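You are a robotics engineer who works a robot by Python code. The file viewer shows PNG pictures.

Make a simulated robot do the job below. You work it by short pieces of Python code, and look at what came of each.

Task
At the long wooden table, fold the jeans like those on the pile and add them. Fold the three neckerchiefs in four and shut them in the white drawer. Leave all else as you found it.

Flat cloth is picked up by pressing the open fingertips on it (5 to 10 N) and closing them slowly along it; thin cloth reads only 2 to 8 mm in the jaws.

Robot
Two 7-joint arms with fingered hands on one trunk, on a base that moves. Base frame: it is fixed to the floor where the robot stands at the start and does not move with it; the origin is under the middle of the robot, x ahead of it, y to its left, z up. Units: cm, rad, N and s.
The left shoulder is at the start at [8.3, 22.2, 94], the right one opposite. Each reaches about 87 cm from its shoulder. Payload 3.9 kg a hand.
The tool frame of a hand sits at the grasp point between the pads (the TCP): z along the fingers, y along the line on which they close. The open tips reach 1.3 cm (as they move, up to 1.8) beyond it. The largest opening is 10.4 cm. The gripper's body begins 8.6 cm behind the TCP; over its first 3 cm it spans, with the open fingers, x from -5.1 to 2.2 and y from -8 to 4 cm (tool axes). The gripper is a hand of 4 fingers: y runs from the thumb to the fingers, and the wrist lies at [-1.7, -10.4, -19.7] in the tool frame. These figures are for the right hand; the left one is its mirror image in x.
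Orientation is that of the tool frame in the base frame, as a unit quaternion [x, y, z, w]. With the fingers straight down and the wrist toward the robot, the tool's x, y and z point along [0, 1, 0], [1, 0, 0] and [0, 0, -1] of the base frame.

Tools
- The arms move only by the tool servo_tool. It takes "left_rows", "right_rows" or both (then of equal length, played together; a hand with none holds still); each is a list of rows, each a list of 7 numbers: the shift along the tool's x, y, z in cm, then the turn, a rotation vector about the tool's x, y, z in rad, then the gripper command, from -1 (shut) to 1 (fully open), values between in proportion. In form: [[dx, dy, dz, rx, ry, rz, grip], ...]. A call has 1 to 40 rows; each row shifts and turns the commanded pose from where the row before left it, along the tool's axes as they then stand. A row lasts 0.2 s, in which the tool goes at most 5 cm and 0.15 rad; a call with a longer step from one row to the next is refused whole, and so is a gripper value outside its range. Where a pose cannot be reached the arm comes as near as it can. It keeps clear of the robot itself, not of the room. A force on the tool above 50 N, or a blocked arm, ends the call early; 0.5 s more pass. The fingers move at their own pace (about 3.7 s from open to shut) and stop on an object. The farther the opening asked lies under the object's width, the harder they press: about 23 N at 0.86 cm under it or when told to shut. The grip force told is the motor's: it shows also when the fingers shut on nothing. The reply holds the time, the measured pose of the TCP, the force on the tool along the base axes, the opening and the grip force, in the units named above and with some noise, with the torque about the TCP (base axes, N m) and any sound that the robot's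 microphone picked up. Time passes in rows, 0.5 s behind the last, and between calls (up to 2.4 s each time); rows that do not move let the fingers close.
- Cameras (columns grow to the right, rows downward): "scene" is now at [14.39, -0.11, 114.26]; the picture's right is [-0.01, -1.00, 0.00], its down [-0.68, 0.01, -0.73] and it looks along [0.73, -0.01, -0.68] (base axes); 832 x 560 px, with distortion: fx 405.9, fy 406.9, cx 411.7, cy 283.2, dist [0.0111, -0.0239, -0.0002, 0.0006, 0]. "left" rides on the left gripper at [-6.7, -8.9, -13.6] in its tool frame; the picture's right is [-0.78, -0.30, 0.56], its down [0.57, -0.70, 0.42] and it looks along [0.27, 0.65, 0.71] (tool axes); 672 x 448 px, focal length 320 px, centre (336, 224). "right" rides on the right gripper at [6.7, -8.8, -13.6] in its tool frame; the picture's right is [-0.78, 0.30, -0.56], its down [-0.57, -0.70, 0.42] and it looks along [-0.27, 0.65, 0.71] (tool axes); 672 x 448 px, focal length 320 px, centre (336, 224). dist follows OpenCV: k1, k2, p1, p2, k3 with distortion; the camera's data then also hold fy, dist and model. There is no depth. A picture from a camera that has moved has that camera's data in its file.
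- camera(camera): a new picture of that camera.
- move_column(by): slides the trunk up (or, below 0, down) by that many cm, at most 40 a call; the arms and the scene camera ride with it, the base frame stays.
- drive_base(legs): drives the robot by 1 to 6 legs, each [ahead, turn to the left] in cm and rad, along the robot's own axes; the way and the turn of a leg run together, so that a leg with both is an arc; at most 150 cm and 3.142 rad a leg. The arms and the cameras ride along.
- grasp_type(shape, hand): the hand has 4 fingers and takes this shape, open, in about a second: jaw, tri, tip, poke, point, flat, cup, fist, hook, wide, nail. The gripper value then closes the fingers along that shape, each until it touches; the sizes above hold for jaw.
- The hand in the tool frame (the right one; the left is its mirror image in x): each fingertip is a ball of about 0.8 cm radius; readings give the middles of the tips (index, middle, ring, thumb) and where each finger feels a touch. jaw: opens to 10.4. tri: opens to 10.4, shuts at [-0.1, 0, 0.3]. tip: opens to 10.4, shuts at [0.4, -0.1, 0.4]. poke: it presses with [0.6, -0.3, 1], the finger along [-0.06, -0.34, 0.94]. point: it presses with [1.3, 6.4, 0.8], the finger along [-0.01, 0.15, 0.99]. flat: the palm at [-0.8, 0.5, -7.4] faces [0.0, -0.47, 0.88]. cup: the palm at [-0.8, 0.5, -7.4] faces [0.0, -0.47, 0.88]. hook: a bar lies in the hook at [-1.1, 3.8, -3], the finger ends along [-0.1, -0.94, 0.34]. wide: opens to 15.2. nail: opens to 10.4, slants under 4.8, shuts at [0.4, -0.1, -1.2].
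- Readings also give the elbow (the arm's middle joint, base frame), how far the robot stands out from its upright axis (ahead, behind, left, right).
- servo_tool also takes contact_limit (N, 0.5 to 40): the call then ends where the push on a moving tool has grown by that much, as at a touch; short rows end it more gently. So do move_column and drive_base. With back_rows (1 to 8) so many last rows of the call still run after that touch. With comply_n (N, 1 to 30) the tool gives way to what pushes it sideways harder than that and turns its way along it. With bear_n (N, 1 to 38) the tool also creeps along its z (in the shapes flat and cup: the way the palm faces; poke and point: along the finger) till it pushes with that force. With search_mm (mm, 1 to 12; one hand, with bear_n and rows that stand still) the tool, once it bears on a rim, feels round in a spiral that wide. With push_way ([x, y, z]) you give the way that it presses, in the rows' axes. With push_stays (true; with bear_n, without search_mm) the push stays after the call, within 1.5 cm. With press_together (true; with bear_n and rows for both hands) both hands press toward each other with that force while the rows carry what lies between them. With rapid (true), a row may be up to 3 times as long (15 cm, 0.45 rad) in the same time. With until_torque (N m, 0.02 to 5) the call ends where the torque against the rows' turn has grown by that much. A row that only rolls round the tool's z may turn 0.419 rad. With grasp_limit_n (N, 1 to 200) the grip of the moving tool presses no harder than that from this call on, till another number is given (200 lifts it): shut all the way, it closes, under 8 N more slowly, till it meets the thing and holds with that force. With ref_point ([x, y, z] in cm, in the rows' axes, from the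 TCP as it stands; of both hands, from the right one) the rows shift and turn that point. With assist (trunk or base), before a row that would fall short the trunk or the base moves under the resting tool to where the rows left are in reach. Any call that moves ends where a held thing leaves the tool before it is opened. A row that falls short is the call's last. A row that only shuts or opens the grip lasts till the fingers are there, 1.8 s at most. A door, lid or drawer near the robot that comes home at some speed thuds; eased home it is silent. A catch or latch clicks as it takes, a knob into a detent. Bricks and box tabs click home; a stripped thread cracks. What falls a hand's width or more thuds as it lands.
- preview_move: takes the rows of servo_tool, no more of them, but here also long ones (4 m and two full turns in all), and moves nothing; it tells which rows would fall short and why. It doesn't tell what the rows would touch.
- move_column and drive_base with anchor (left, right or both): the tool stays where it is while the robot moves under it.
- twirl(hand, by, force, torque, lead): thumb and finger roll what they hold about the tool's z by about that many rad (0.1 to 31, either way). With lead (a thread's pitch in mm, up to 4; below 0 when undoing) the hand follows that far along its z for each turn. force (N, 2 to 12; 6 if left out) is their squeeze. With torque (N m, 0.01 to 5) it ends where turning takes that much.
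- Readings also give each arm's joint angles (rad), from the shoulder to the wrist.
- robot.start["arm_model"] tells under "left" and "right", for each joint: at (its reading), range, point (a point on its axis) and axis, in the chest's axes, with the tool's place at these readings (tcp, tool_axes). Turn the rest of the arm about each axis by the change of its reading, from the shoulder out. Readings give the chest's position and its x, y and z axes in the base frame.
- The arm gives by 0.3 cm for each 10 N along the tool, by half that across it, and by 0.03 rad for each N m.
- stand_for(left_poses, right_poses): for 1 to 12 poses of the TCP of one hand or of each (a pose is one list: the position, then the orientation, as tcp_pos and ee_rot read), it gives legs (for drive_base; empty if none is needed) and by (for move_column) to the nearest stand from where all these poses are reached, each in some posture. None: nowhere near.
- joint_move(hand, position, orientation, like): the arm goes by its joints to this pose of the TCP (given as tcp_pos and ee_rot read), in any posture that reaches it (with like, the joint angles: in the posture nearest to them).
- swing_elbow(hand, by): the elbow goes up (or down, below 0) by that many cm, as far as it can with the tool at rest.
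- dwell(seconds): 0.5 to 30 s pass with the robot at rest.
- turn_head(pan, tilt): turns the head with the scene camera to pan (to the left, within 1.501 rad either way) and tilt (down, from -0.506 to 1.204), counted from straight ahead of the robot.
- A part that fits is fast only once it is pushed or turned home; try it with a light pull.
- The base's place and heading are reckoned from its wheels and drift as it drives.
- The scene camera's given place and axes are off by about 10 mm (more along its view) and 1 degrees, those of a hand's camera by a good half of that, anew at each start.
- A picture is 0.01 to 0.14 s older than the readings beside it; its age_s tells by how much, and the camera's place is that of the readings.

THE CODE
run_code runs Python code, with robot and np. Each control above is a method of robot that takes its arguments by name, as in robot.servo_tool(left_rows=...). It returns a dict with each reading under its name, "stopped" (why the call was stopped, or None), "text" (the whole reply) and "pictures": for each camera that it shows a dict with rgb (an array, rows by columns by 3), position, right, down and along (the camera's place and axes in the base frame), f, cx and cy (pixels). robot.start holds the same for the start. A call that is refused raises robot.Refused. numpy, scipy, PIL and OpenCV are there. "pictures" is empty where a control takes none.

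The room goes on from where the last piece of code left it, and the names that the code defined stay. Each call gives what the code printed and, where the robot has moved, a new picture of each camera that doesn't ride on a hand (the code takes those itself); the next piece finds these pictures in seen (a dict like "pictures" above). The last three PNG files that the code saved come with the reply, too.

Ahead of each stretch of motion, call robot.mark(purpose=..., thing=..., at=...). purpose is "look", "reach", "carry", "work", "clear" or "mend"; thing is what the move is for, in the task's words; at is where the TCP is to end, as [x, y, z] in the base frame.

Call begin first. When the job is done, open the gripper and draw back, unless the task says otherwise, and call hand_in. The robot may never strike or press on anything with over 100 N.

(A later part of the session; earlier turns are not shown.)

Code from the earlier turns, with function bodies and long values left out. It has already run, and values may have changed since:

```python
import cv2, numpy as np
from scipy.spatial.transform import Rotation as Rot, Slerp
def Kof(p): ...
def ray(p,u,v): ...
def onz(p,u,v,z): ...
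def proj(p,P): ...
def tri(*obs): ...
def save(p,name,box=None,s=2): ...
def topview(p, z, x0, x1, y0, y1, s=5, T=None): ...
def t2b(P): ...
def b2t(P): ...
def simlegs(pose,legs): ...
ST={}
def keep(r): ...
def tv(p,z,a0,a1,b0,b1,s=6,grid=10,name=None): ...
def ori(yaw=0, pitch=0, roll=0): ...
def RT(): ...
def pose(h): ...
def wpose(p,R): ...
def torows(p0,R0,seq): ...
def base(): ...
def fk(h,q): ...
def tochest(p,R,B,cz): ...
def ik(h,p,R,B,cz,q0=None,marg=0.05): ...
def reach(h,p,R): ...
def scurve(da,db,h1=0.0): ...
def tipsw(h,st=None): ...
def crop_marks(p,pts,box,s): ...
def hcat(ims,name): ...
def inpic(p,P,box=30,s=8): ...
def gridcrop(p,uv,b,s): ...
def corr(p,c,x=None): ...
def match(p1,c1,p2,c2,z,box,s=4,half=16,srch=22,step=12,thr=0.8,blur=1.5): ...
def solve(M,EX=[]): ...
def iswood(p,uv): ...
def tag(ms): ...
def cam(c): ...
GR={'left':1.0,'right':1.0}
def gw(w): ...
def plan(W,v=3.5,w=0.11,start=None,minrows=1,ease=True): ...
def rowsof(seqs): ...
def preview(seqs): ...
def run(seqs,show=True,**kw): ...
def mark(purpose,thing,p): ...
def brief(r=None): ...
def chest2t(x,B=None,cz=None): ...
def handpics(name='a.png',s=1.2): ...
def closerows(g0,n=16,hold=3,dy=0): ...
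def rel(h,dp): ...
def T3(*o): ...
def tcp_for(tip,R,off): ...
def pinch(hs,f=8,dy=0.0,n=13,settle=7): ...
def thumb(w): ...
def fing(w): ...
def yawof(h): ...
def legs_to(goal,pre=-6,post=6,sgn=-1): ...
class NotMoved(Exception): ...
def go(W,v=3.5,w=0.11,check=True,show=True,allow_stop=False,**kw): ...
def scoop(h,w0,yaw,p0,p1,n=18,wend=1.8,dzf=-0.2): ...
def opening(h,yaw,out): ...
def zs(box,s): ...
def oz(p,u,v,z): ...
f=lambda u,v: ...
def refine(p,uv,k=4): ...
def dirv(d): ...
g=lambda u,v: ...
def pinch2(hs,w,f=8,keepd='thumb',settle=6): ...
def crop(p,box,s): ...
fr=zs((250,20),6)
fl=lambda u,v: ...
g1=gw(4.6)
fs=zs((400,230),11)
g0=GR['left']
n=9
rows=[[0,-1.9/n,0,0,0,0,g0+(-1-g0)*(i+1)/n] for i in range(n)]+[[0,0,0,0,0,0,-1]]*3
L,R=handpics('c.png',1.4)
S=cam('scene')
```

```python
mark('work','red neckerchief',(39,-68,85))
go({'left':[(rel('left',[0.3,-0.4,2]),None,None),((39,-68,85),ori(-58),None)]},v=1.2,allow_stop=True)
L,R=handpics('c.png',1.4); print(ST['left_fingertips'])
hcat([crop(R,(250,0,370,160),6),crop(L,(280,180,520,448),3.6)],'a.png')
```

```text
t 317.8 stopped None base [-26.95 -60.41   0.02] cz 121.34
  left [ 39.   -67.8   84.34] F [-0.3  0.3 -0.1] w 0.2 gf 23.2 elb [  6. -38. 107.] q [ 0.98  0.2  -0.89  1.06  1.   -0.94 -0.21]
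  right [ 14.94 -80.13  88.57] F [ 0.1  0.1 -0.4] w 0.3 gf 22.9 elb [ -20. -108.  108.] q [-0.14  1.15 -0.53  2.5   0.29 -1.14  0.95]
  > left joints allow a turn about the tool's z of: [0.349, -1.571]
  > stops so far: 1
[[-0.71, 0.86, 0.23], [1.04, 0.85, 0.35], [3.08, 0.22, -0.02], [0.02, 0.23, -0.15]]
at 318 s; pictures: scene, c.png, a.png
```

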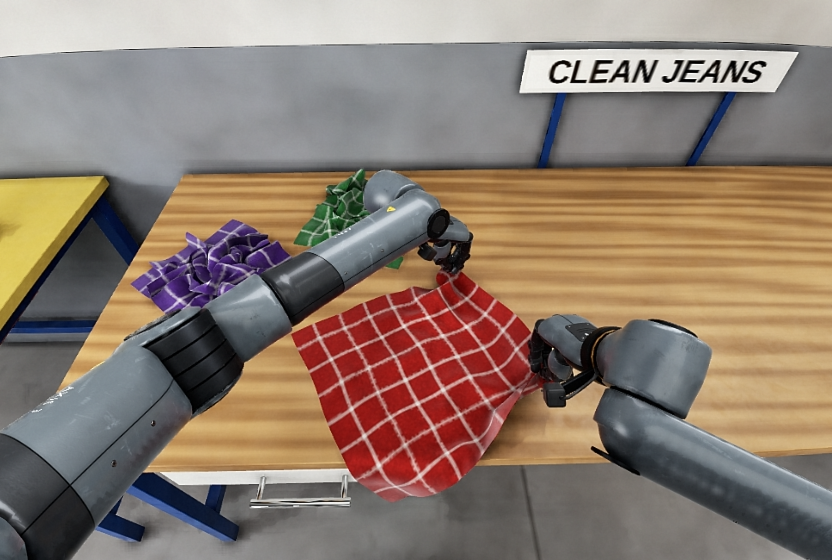

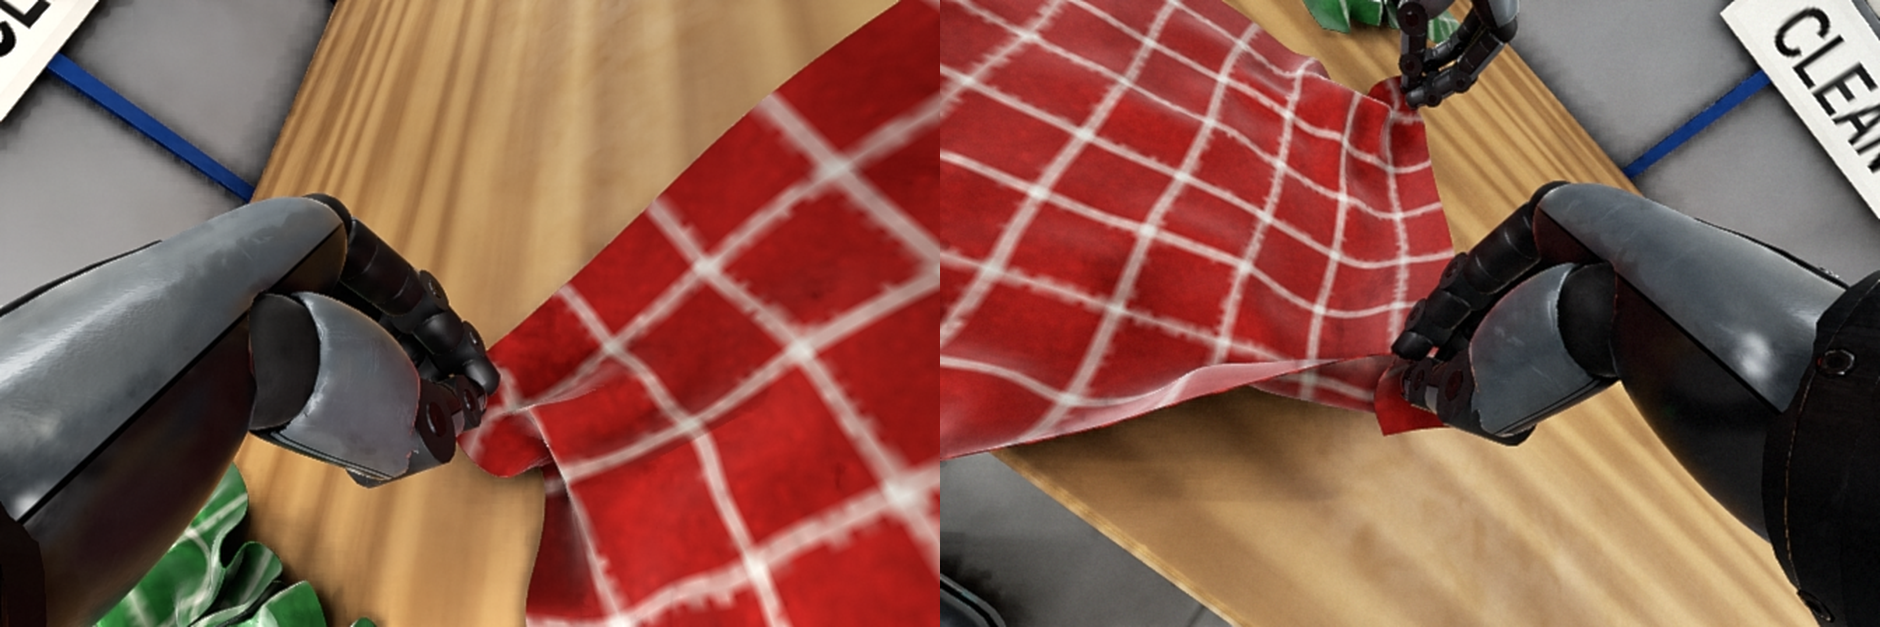

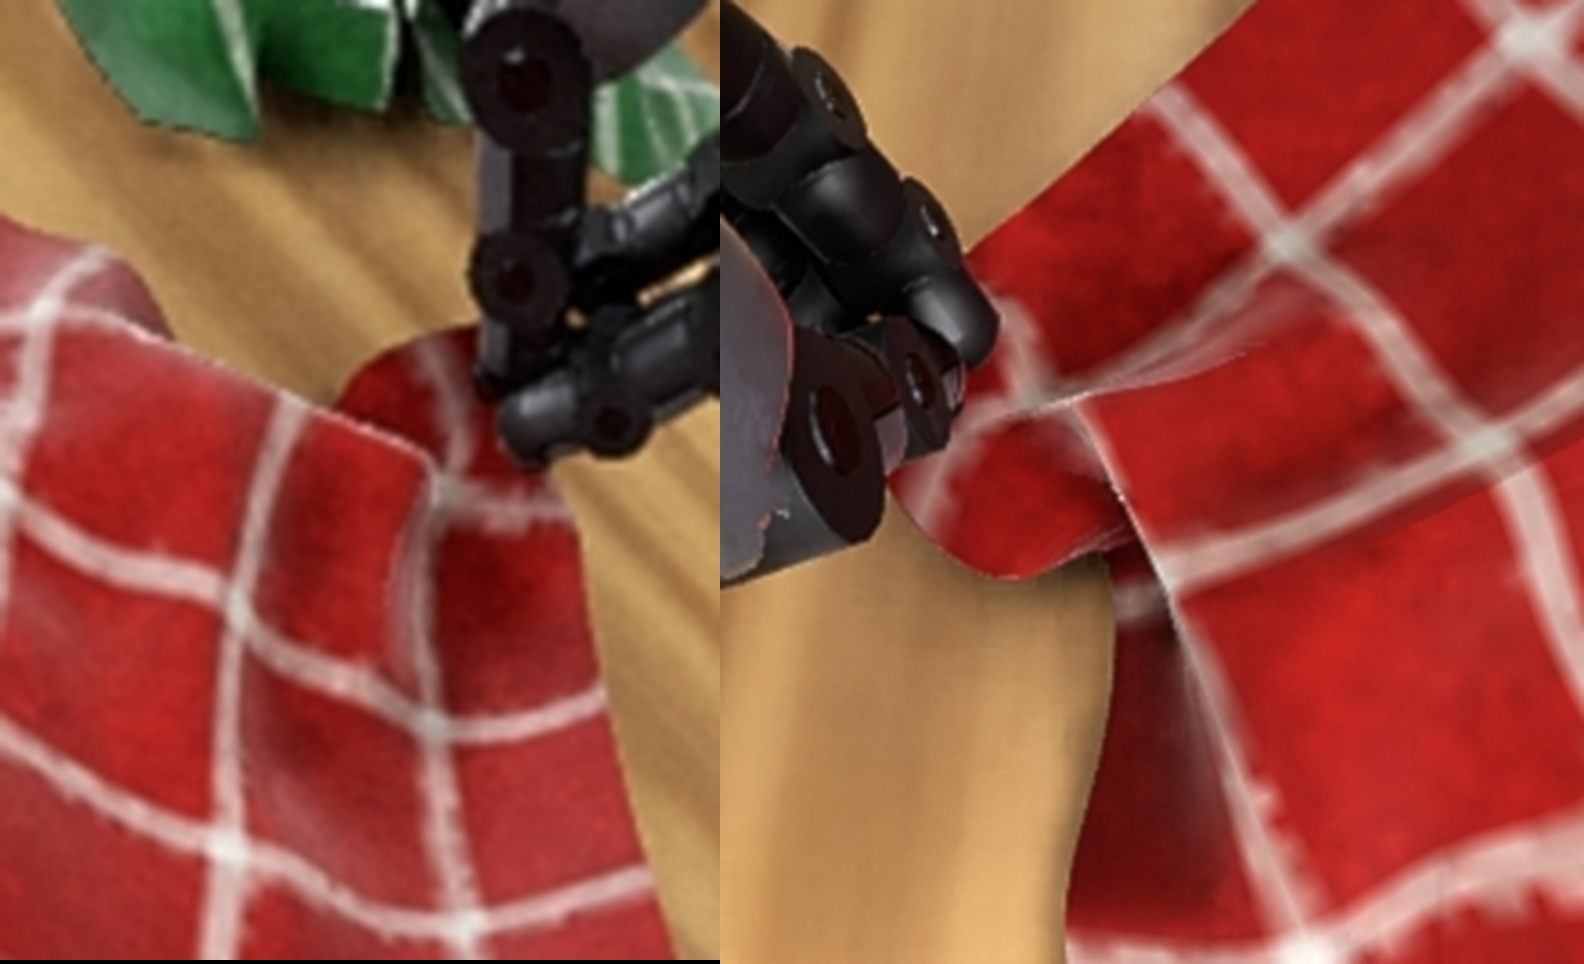

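```python
fr=zs((250,0),6)
for nm,(r,l) in dict(x11=((445,492),(1035,400)),x21=((432,725),(1288,243)),e1=((572,510),(1003,305)),s1=((422,343),(922,525)),x22=((235,610),(1482,448)),x12=((287,412),(1170,582))).items():
    print(nm,T3((R,*fr(*r)),(L,*fl(*l))))
print(b2t(tipsw('left')))
```

```text
x11 (array([ 38.57, -68.4 ,  81.84]), [0.21, 0.21])
x21 (array([ 35.  , -71.44,  80.37]), [0.22, 0.22])
e1 (array([ 39.08, -70.08,  82.92]), [0.25, 0.25])
s1 (array([ 39.62, -66.16,  83.03]), [0.16, 0.16])
x22 (array([ 32.08, -67.94,  81.15]), [0.19, 0.19])
x12 (array([ 35.95, -65.77,  82.16]), [0.17, 0.17])
[[ 38.85 -68.9   84.11]
 [ 40.33 -67.97  83.98]
 [ 41.73 -66.35  84.35]
 [ 39.14 -67.98  84.49]]
at 318 s; pictures: none, as the robot has not moved
```

```python
pl=pose('left')[0]; pr=pose('right')[0]
Wl=[];Wr=[]
a0=np.degrees(np.arctan2(*(pr-pl)[[1,0]])); print(a0)
for t in np.linspace(0,1,6)[1:]:
    l=pl+(np.array([41,-67,84.5])-pl)*t
    ang=a0+(-88-a0)*t; r=l+dirv(ang)*(27.3+1.5*min(1,2*t)); r[2]=pr[2]+(84.5-pr[2])*min(1,2*t)
    Wl.append((l,ori(-58+48*t),None)); Wr.append((r,ori(10+55*t),None))
Wl.append(((45,-67,88),ori(-8,5),None)); Wr.append(((44.5,-96,88),ori(68),None))
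print([w[0].round(1) for w in Wr[:-1]])
mark('work','red neckerchief',(44.5,-96,88))
go({'left':Wl,'right':Wr},v=2.2,w=0.08)
S=cam('scene'); tv(S,80.2,0,60,-115,-45,13,10,'t.png'); L,R=handpics('c.png',1.4)
```

```text
-152.8616798255603
[array([ 18.1, -85.6,  86.9]), array([ 22.7, -90.3,  85.3]), array([ 28.5, -93.6,  84.5]), array([ 35.1, -95.4,  84.5]), array([ 42. , -95.8,  84.5])]
Traceback (most recent call last):
  File "code103", line 11, in <module>
    go({'left':Wl,'right':Wr},v=2.2,w=0.08)
    ~~^^^^^^^^^^^^^^^^^^^^^^^^^^^^^^^^^^^^^
  File "code69", line 8, in go
    if 'fall short' in t: raise NotMoved(t)
                          ^^^^^^^^^^^^^^^^^
NotMoved: right hand would fall short: row 17, 18 (row 17: the arm is stretched; short by 1.2 cm and 0.017 rad; the last pose is in reach with the trunk moved by -15.0 cm; with assist the robot looks for a place from which the rows are in reach)
at 318 s; pictures: scene
```

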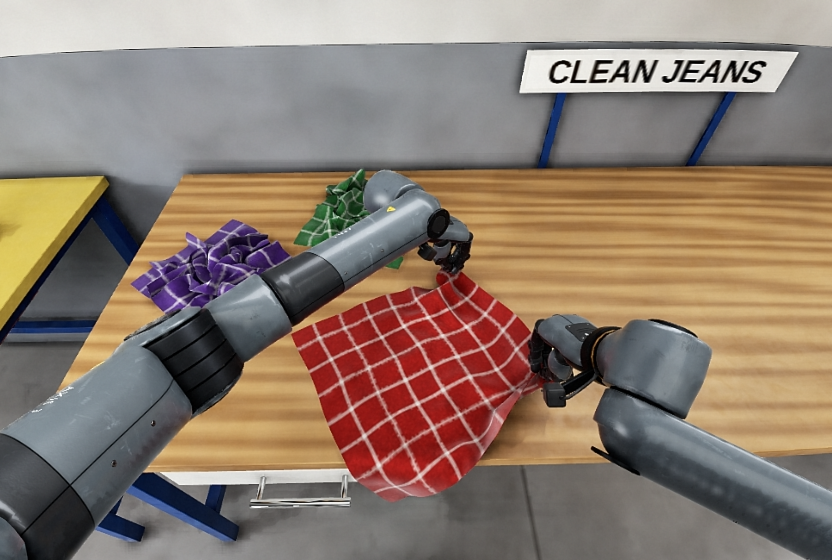

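```python
Wr[3]=(Wr[3][0],ori(52,0,-6),None); Wr[4]=(Wr[4][0],ori(60,3,-14),None); Wr[5]=((45,-96,88),ori(62,6,-20),None)
go({'left':Wl,'right':Wr},v=2.2,w=0.08)
S=cam('scene'); tv(S,80.2,0,60,-115,-45,13,10,'t.png'); L,R=handpics('c.png',1.4)
```

```text
t 322.3 stopped None base [-26.95 -60.41   0.02] cz 121.34
  left [ 44.95 -67.    88.02] F [-0.2 -0.1 -0.3] w 0.15 gf 22.8 elb [  5. -43. 107.] q [ 0.99  0.04 -0.87  0.93  0.24 -1.03  0.89]
  right [ 44.94 -95.99  88.03] F [-0.2  0.1 -0.3] w 0.3 gf 23.0 elb [  -0. -102.  111.] q [ 0.7   0.95 -0.56  1.16  1.62 -0.87 -1.2 ]
  > left joints allow a turn about the tool's z of: [1.047, -0.698]
  > right joints allow a turn about the tool's z of: [3.316, -0.524]
  > stops so far: 1
at 323 s; pictures: scene, t.png, c.png
```

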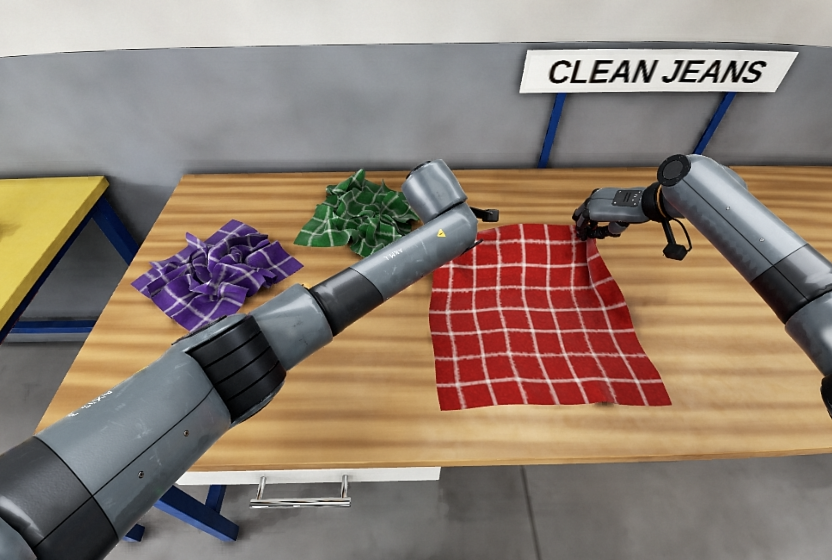

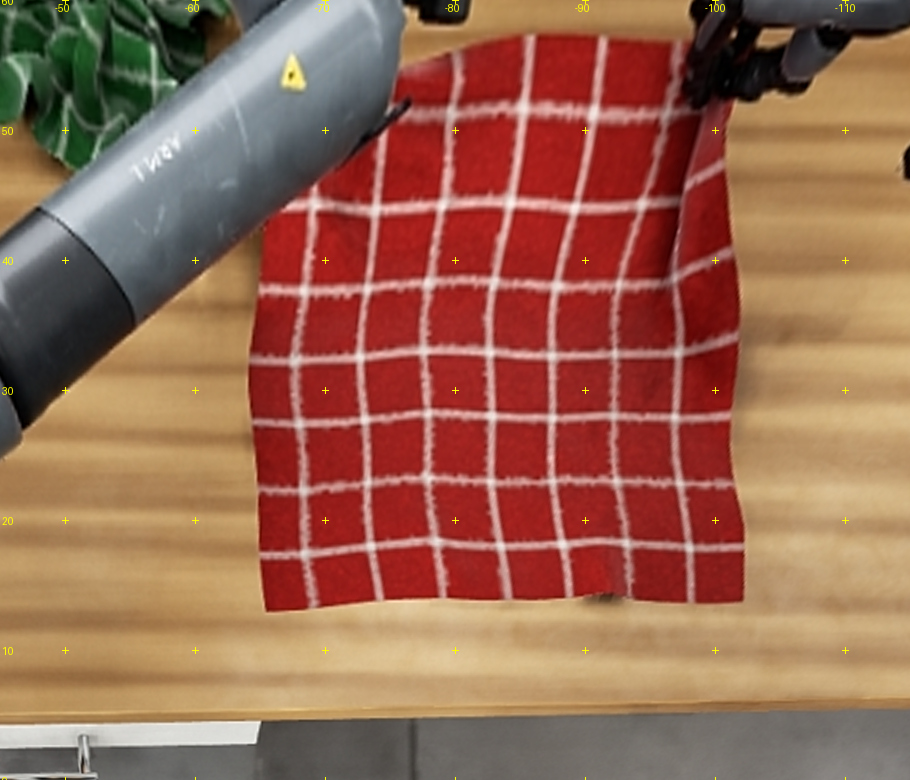

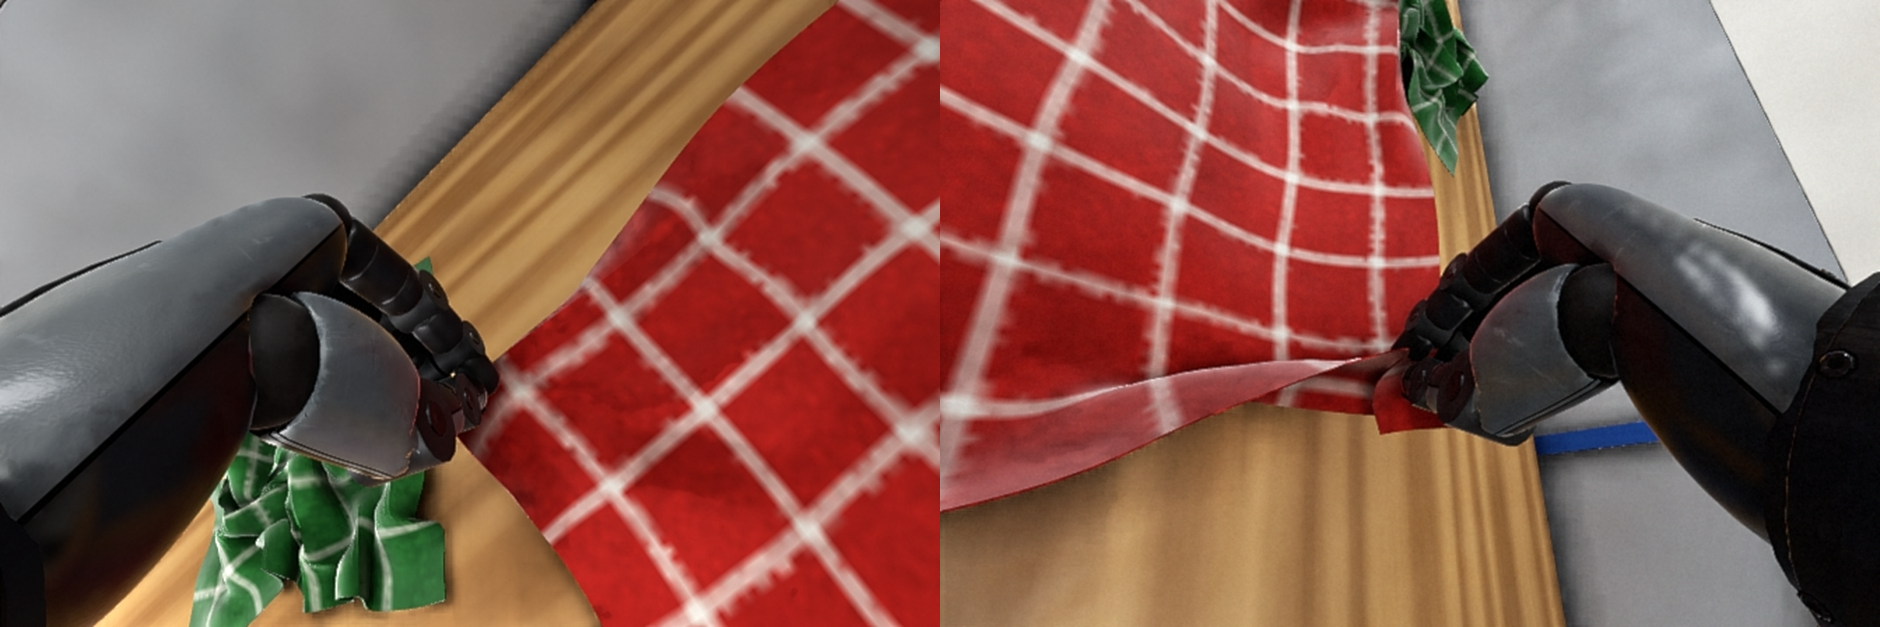

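```python
Wl=[((39,-66.7,93),ori(-12,8),None),((30,-66.5,94),ori(-18,10),None),((21,-66.3,90),ori(-24,10),None),((14.5,-66.2,83.3),ori(-28,8),None)]
Wr=[((39.5,-96,92.5),ori(62,4,-20),None),((31,-96,93),ori(64,2,-20),None),((23,-96,89.5),ori(66,0,-18),None),((17,-95.9,83.8),ori(68,0,-15),None)]
mark('work','red neckerchief',(17,-95.9,83.8))
go({'left':Wl,'right':Wr},v=2.2,w=0.08)
S=cam('scene'); tv(S,80.2,0,50,-115,-45,13,10,'t.png'); L,R=handpics('c.png',1.4)
```

```text
t 326.8 stopped None base [-26.95 -60.41   0.02] cz 121.26
  left [ 14.46 -66.08  83.24] F [-0.  -0.1 -0.3] w 0.15 gf 22.5 elb [-10. -27.  97.] q [ 0.34  0.51 -1.22  2.08 -0.15 -1.18  0.98]
  right [ 17.07 -95.82  83.76] F [ 0.1  0.2 -0.1] w 0.3 gf 22.7 elb [ -18. -111.  123.] q [-0.23  1.69 -0.32  2.12  1.88 -0.43 -1.12]
  > left joints allow a turn about the tool's z of: [4.538, -1.222]
  > right joints allow a turn about the tool's z of: [0.175, -2.967]
  > stops so far: 1
at 327 s; pictures: scene, t.png, c.png
```

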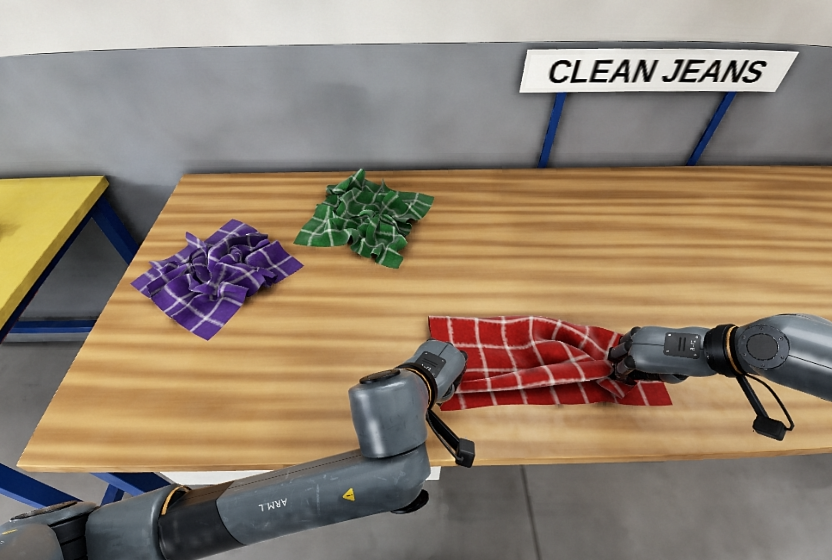

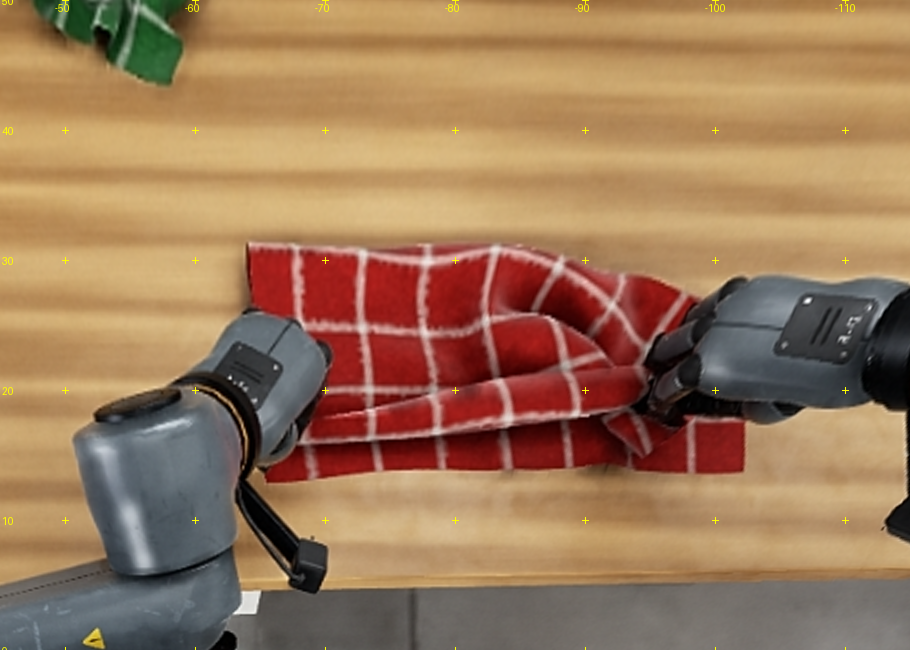

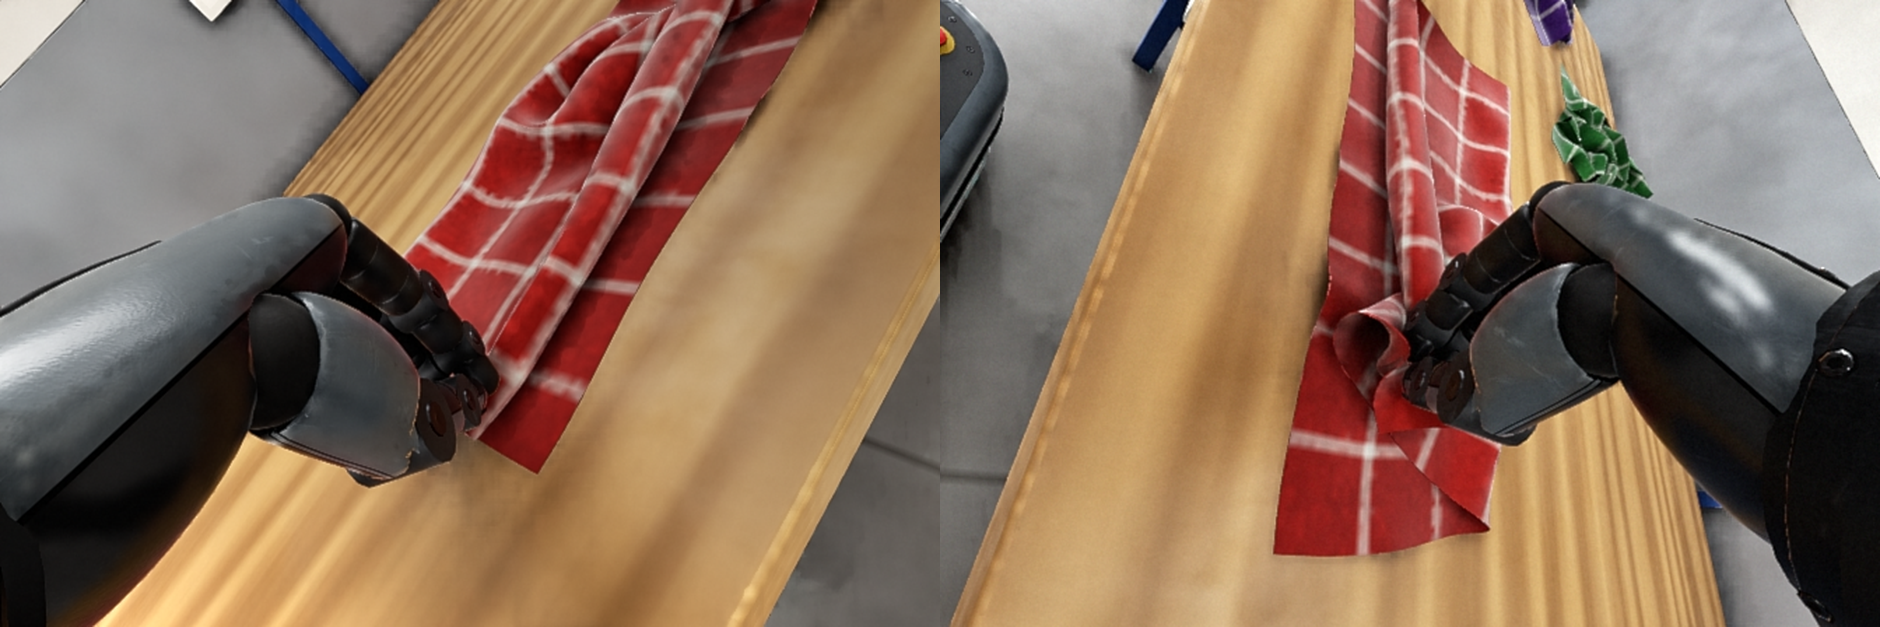

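```python
def fw(R,th): return Rot.from_euler('y',-th,degrees=True)*R   # swing fingertips away from me
Wl=[((20,-66.2,94),fw(ori(-25),15),None),((31,-66.4,109),fw(ori(-20),35),None),((40,-66.5,119.5),fw(ori(-15),48),None)]
Wr=[((21.5,-96,93),fw(ori(68),20),None),((31.5,-96,107.5),fw(ori(68),35),None),((40,-96.2,117.7),fw(ori(68),48),None)]
print(preview(plan({'left':Wl,'right':Wr},v=2.6,w=0.08)))
Wl2=[((38,-66.5,116),fw(ori(-15),45),None),((28,-66.5,106),fw(ori(-18),35),None),((19,-66.5,97),fw(ori(-22),25),None),((24,-66.5,93),fw(ori(-20),15),None),((33,-66.5,89),fw(ori(-15),5),None),((39,-66.5,82.5),fw(ori(-10),0),None)]
Wr2=[((38,-96.2,114.2),fw(ori(68),45),None),((28,-96.2,104.2),fw(ori(68),35),None),((19,-96.2,95.2),fw(ori(68),25),None),((24,-96.2,91.5),fw(ori(68),15),None),((31.5,-96.2,88),fw(ori(68),8),None),((37,-96.2,82.8),fw(ori(68),5),None)]
print(preview(plan({'left':Wl+Wl2,'right':Wr+Wr2},v=3.5,w=0.1)))
```

```text
every row is in reach
every row is in reach
at 327 s; pictures: scene
```

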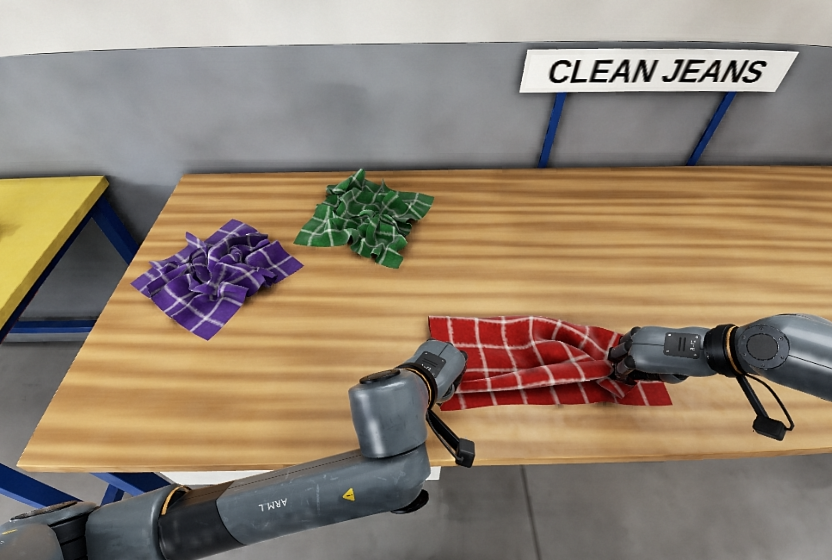

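```python
Wl[2]=((43,-66.5,119.5),Wl[2][1],None); Wr[2]=((43,-96.4,117.7),Wr[2][1],None)
mark('mend','red neckerchief',(43,-96.4,117.7))
go({'left':Wl,'right':Wr},v=[2.4,2.8,2.4],w=0.08)
S=cam('scene'); save(S,'s.png',(330,0,800,330),3); L,R=handpics('c.png',1.4)
```

```text
t 331.6 stopped None base [-26.95 -60.41   0.02] cz 121.32
  left [ 43.24 -66.71 119.41] F [-0.2 -0.5 -0.9] w 0.15 gf 23.3 elb [  7. -35. 110.] q [ 1.04  0.32 -0.84  1.61 -0.2  -1.13  0.92]
  right [ 42.95 -96.4  117.77] F [-0.3  0.3 -0.5] w 0.28 gf 23.0 elb [  -7. -109.  121.] q [ 0.65  1.42 -0.29  1.63  1.95 -0.77 -1.27]
  > left joints allow a turn about the tool's z of: [2.967, -1.396]
  > right joints allow a turn about the tool's z of: [0.349, -2.443]
  > stops so far: 1
at 332 s; pictures: scene, s.png, c.png
```

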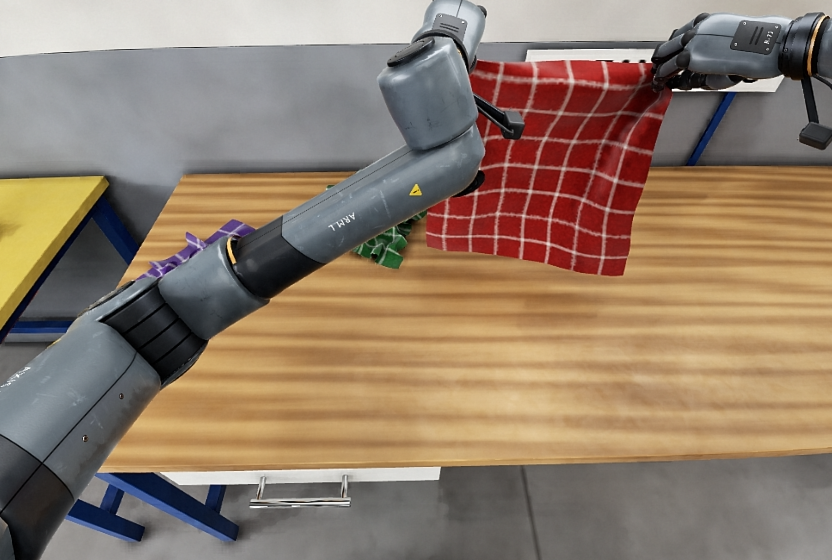

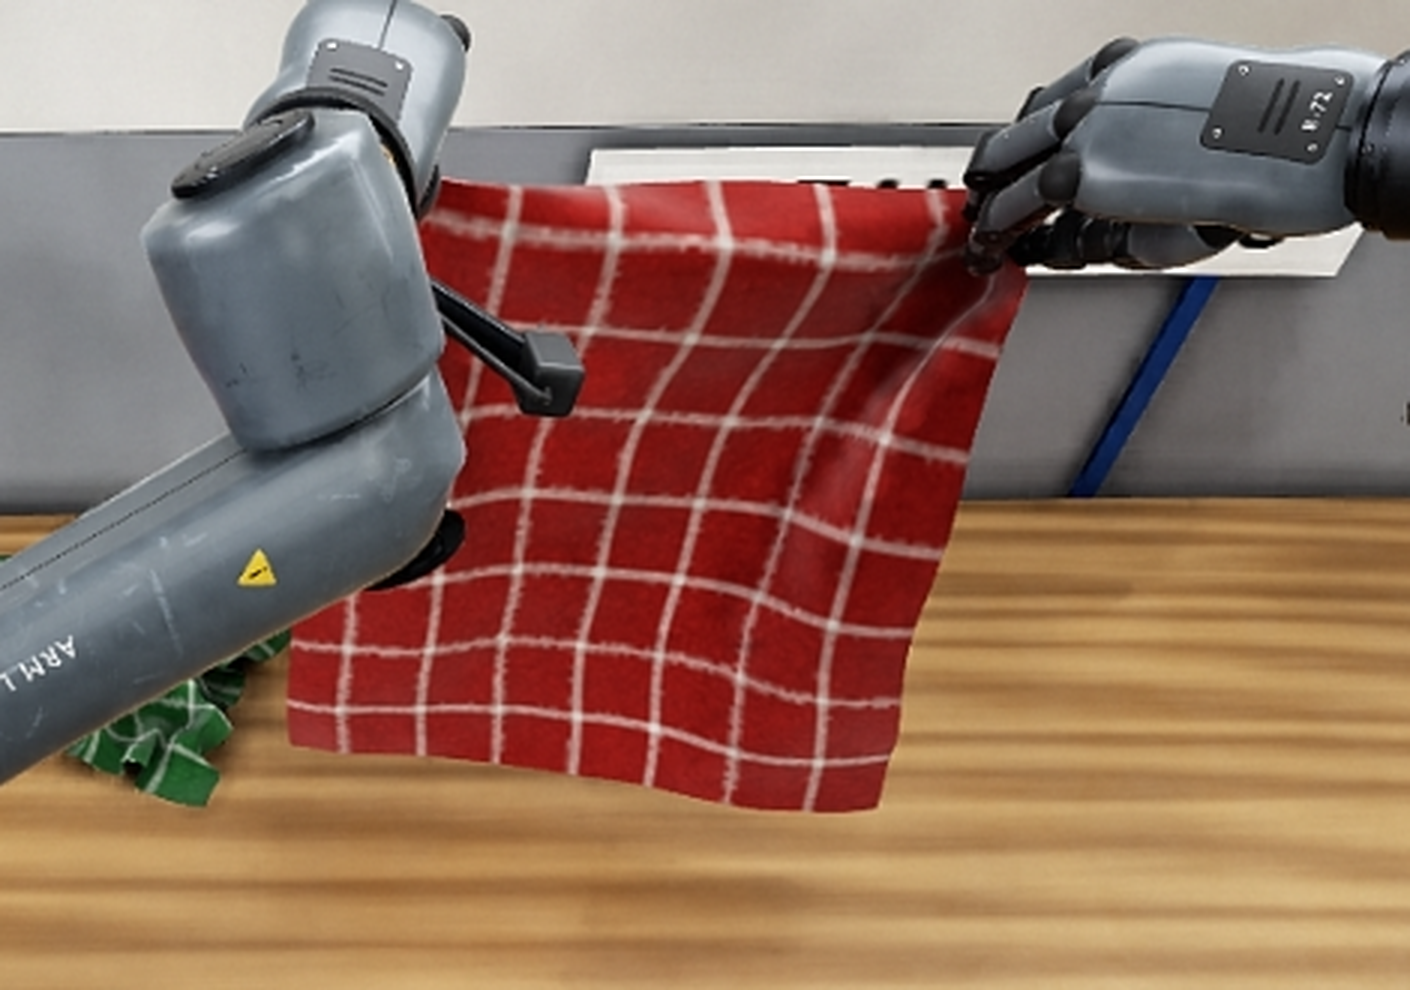

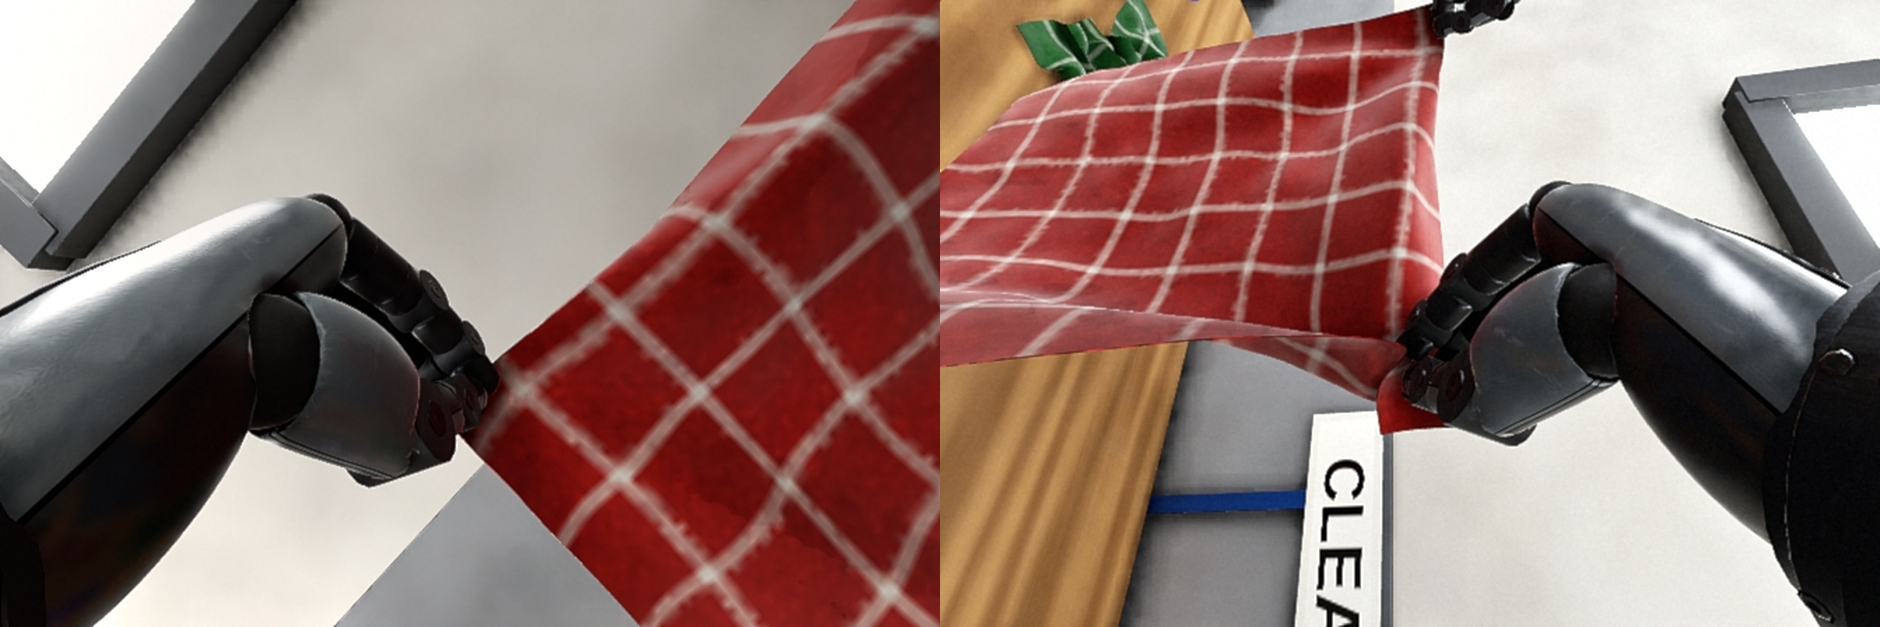

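```python
path=[(39.5,116.8,45),(34,113,40),(26.5,105,32),(19.5,96.5,22)]
Wl=[((a,-66.6,z),fw(ori(-15-i*2),t),None) for i,(a,z,t) in enumerate(path)]
Wr=[((a+0.5,-96.5,z-1.7),fw(ori(68),t),None) for a,z,t in path]
mark('work','red neckerchief',Wr[-1][0])
go({'left':Wl,'right':Wr},v=[1.8,2.0,2.4,2.4],w=0.08)
S=cam('scene'); tv(S,80.2,0,55,-115,-45,13,10,'t.png'); L,R=handpics('c.png',1.4)
```

```text
t 336.4 stopped None base [-26.95 -60.41   0.02] cz 121.5
  left [ 19.46 -66.58  96.36] F [ 0.1  0.2 -0.7] w 0.15 gf 22.5 elb [ -4. -30.  98.] q [ 0.52  0.4  -1.17  2.16 -0.27 -1.47  0.97]
  right [ 19.95 -96.48  94.76] F [-0.1  0.2 -0.5] w 0.28 gf 23.0 elb [ -23. -111.  123.] q [-0.67  1.56  0.42  2.12  2.09 -0.64 -1.27]
  > left joints allow a turn about the tool's z of: [4.712, -1.047]
  > right joints allow a turn about the tool's z of: [0.349, -2.793]
  > stops so far: 1
at 337 s; pictures: scene, t.png, c.png
```

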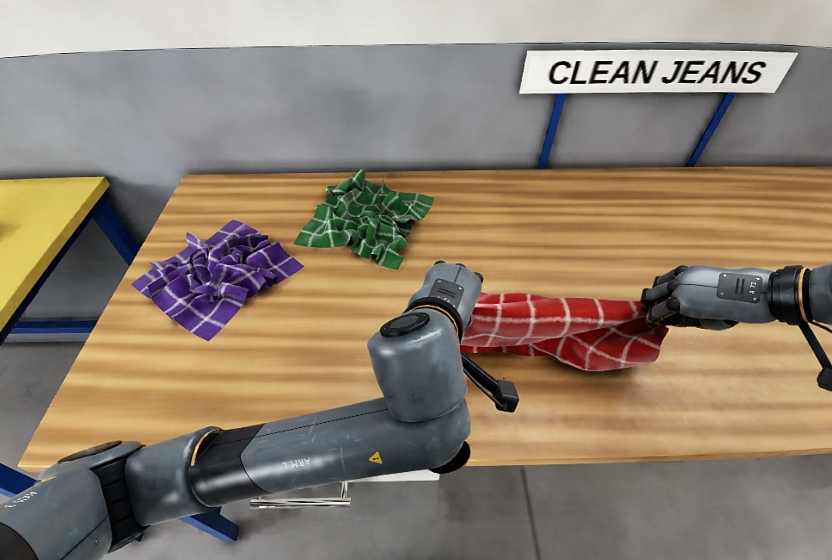

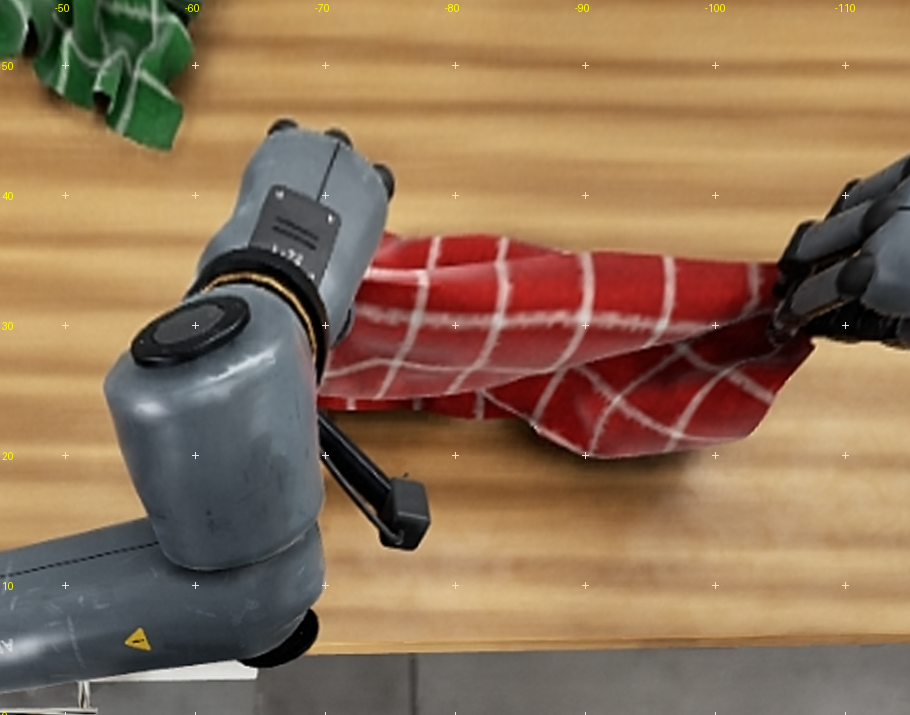

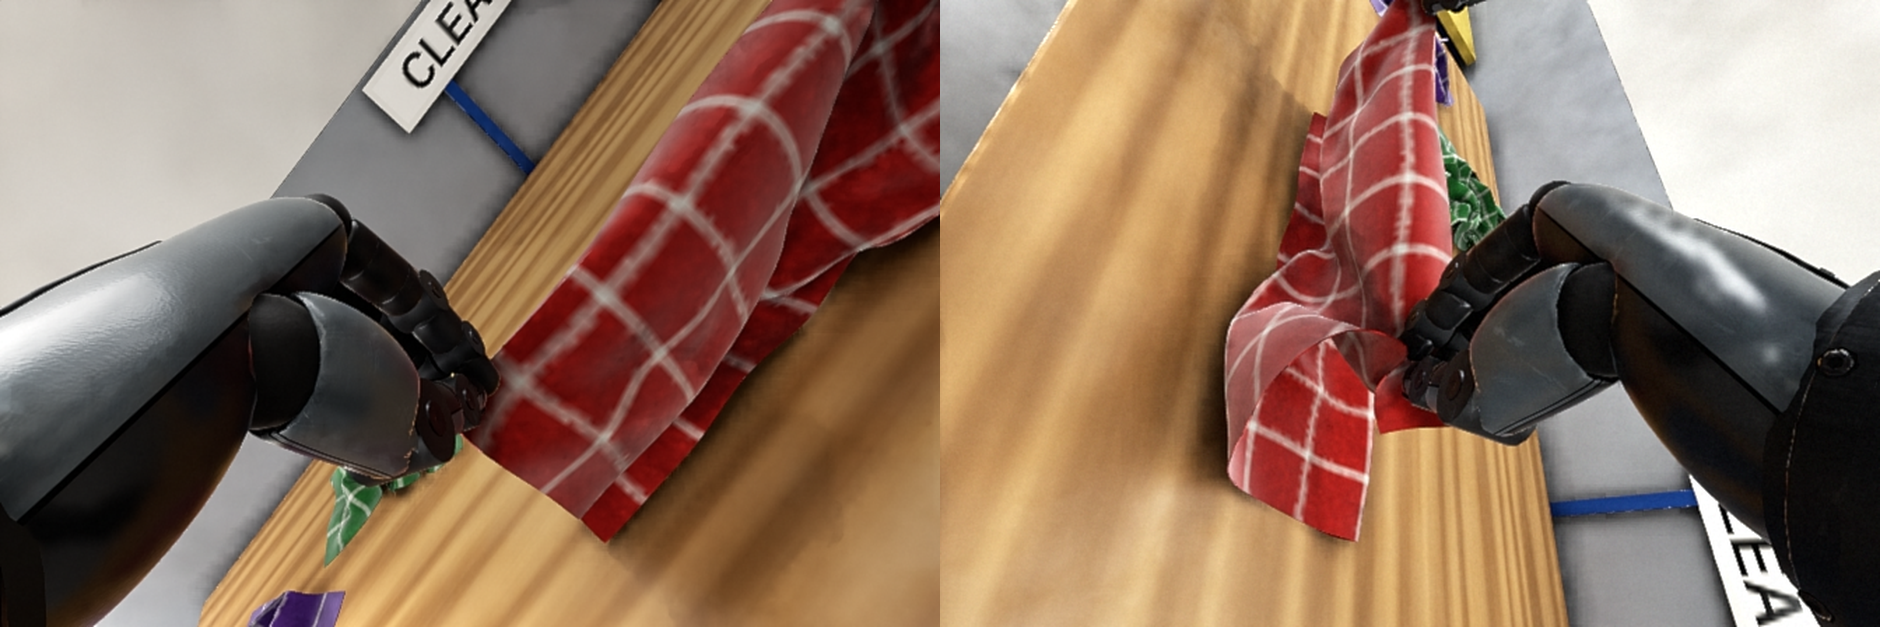

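```python
print('LRcorner',oz(R,*f(1357,540),80.2),'touch',oz(R,*f(1230,480),80.5),'low edge',oz(R,*f(1374,410),80.2))
print('left pt',T3((L,*g(608,540)),(R,*f(1311,114))),oz(L,*g(608,540),80.2))
print('line ends',oz(L,*g(645,503),80.2),oz(L,*g(698,440),80.2),oz(L,*g(750,372),80.2),oz(L,*g(810,312),80.2))
hcat([crop(R,(180,40,380,400),3),crop(L,(300,120,672,420),3.2)],'a.png')
save(S,'s.png',(430,260,700,400),5)
print(b2t(L['position']),b2t(R['position']))
```

```text
LRcorner [  33.17 -101.17   80.2 ] touch [ 21.54 -98.58  80.5 ] low edge [ 34.68 -91.02  80.2 ]
left pt (array([ 23.71, -63.68,  80.36]), [0.31, 0.31]) [ 24.22 -63.6   80.2 ]
line ends [ 23.8  -66.84  80.2 ] [ 23.61 -71.84  80.2 ] [ 23.68 -77.03  80.2 ] [ 23.03 -81.84  80.2 ]
[  4.91 -69.46 105.23] [   5.23 -103.26  104.23]
at 337 s; pictures: a.png, s.png
```

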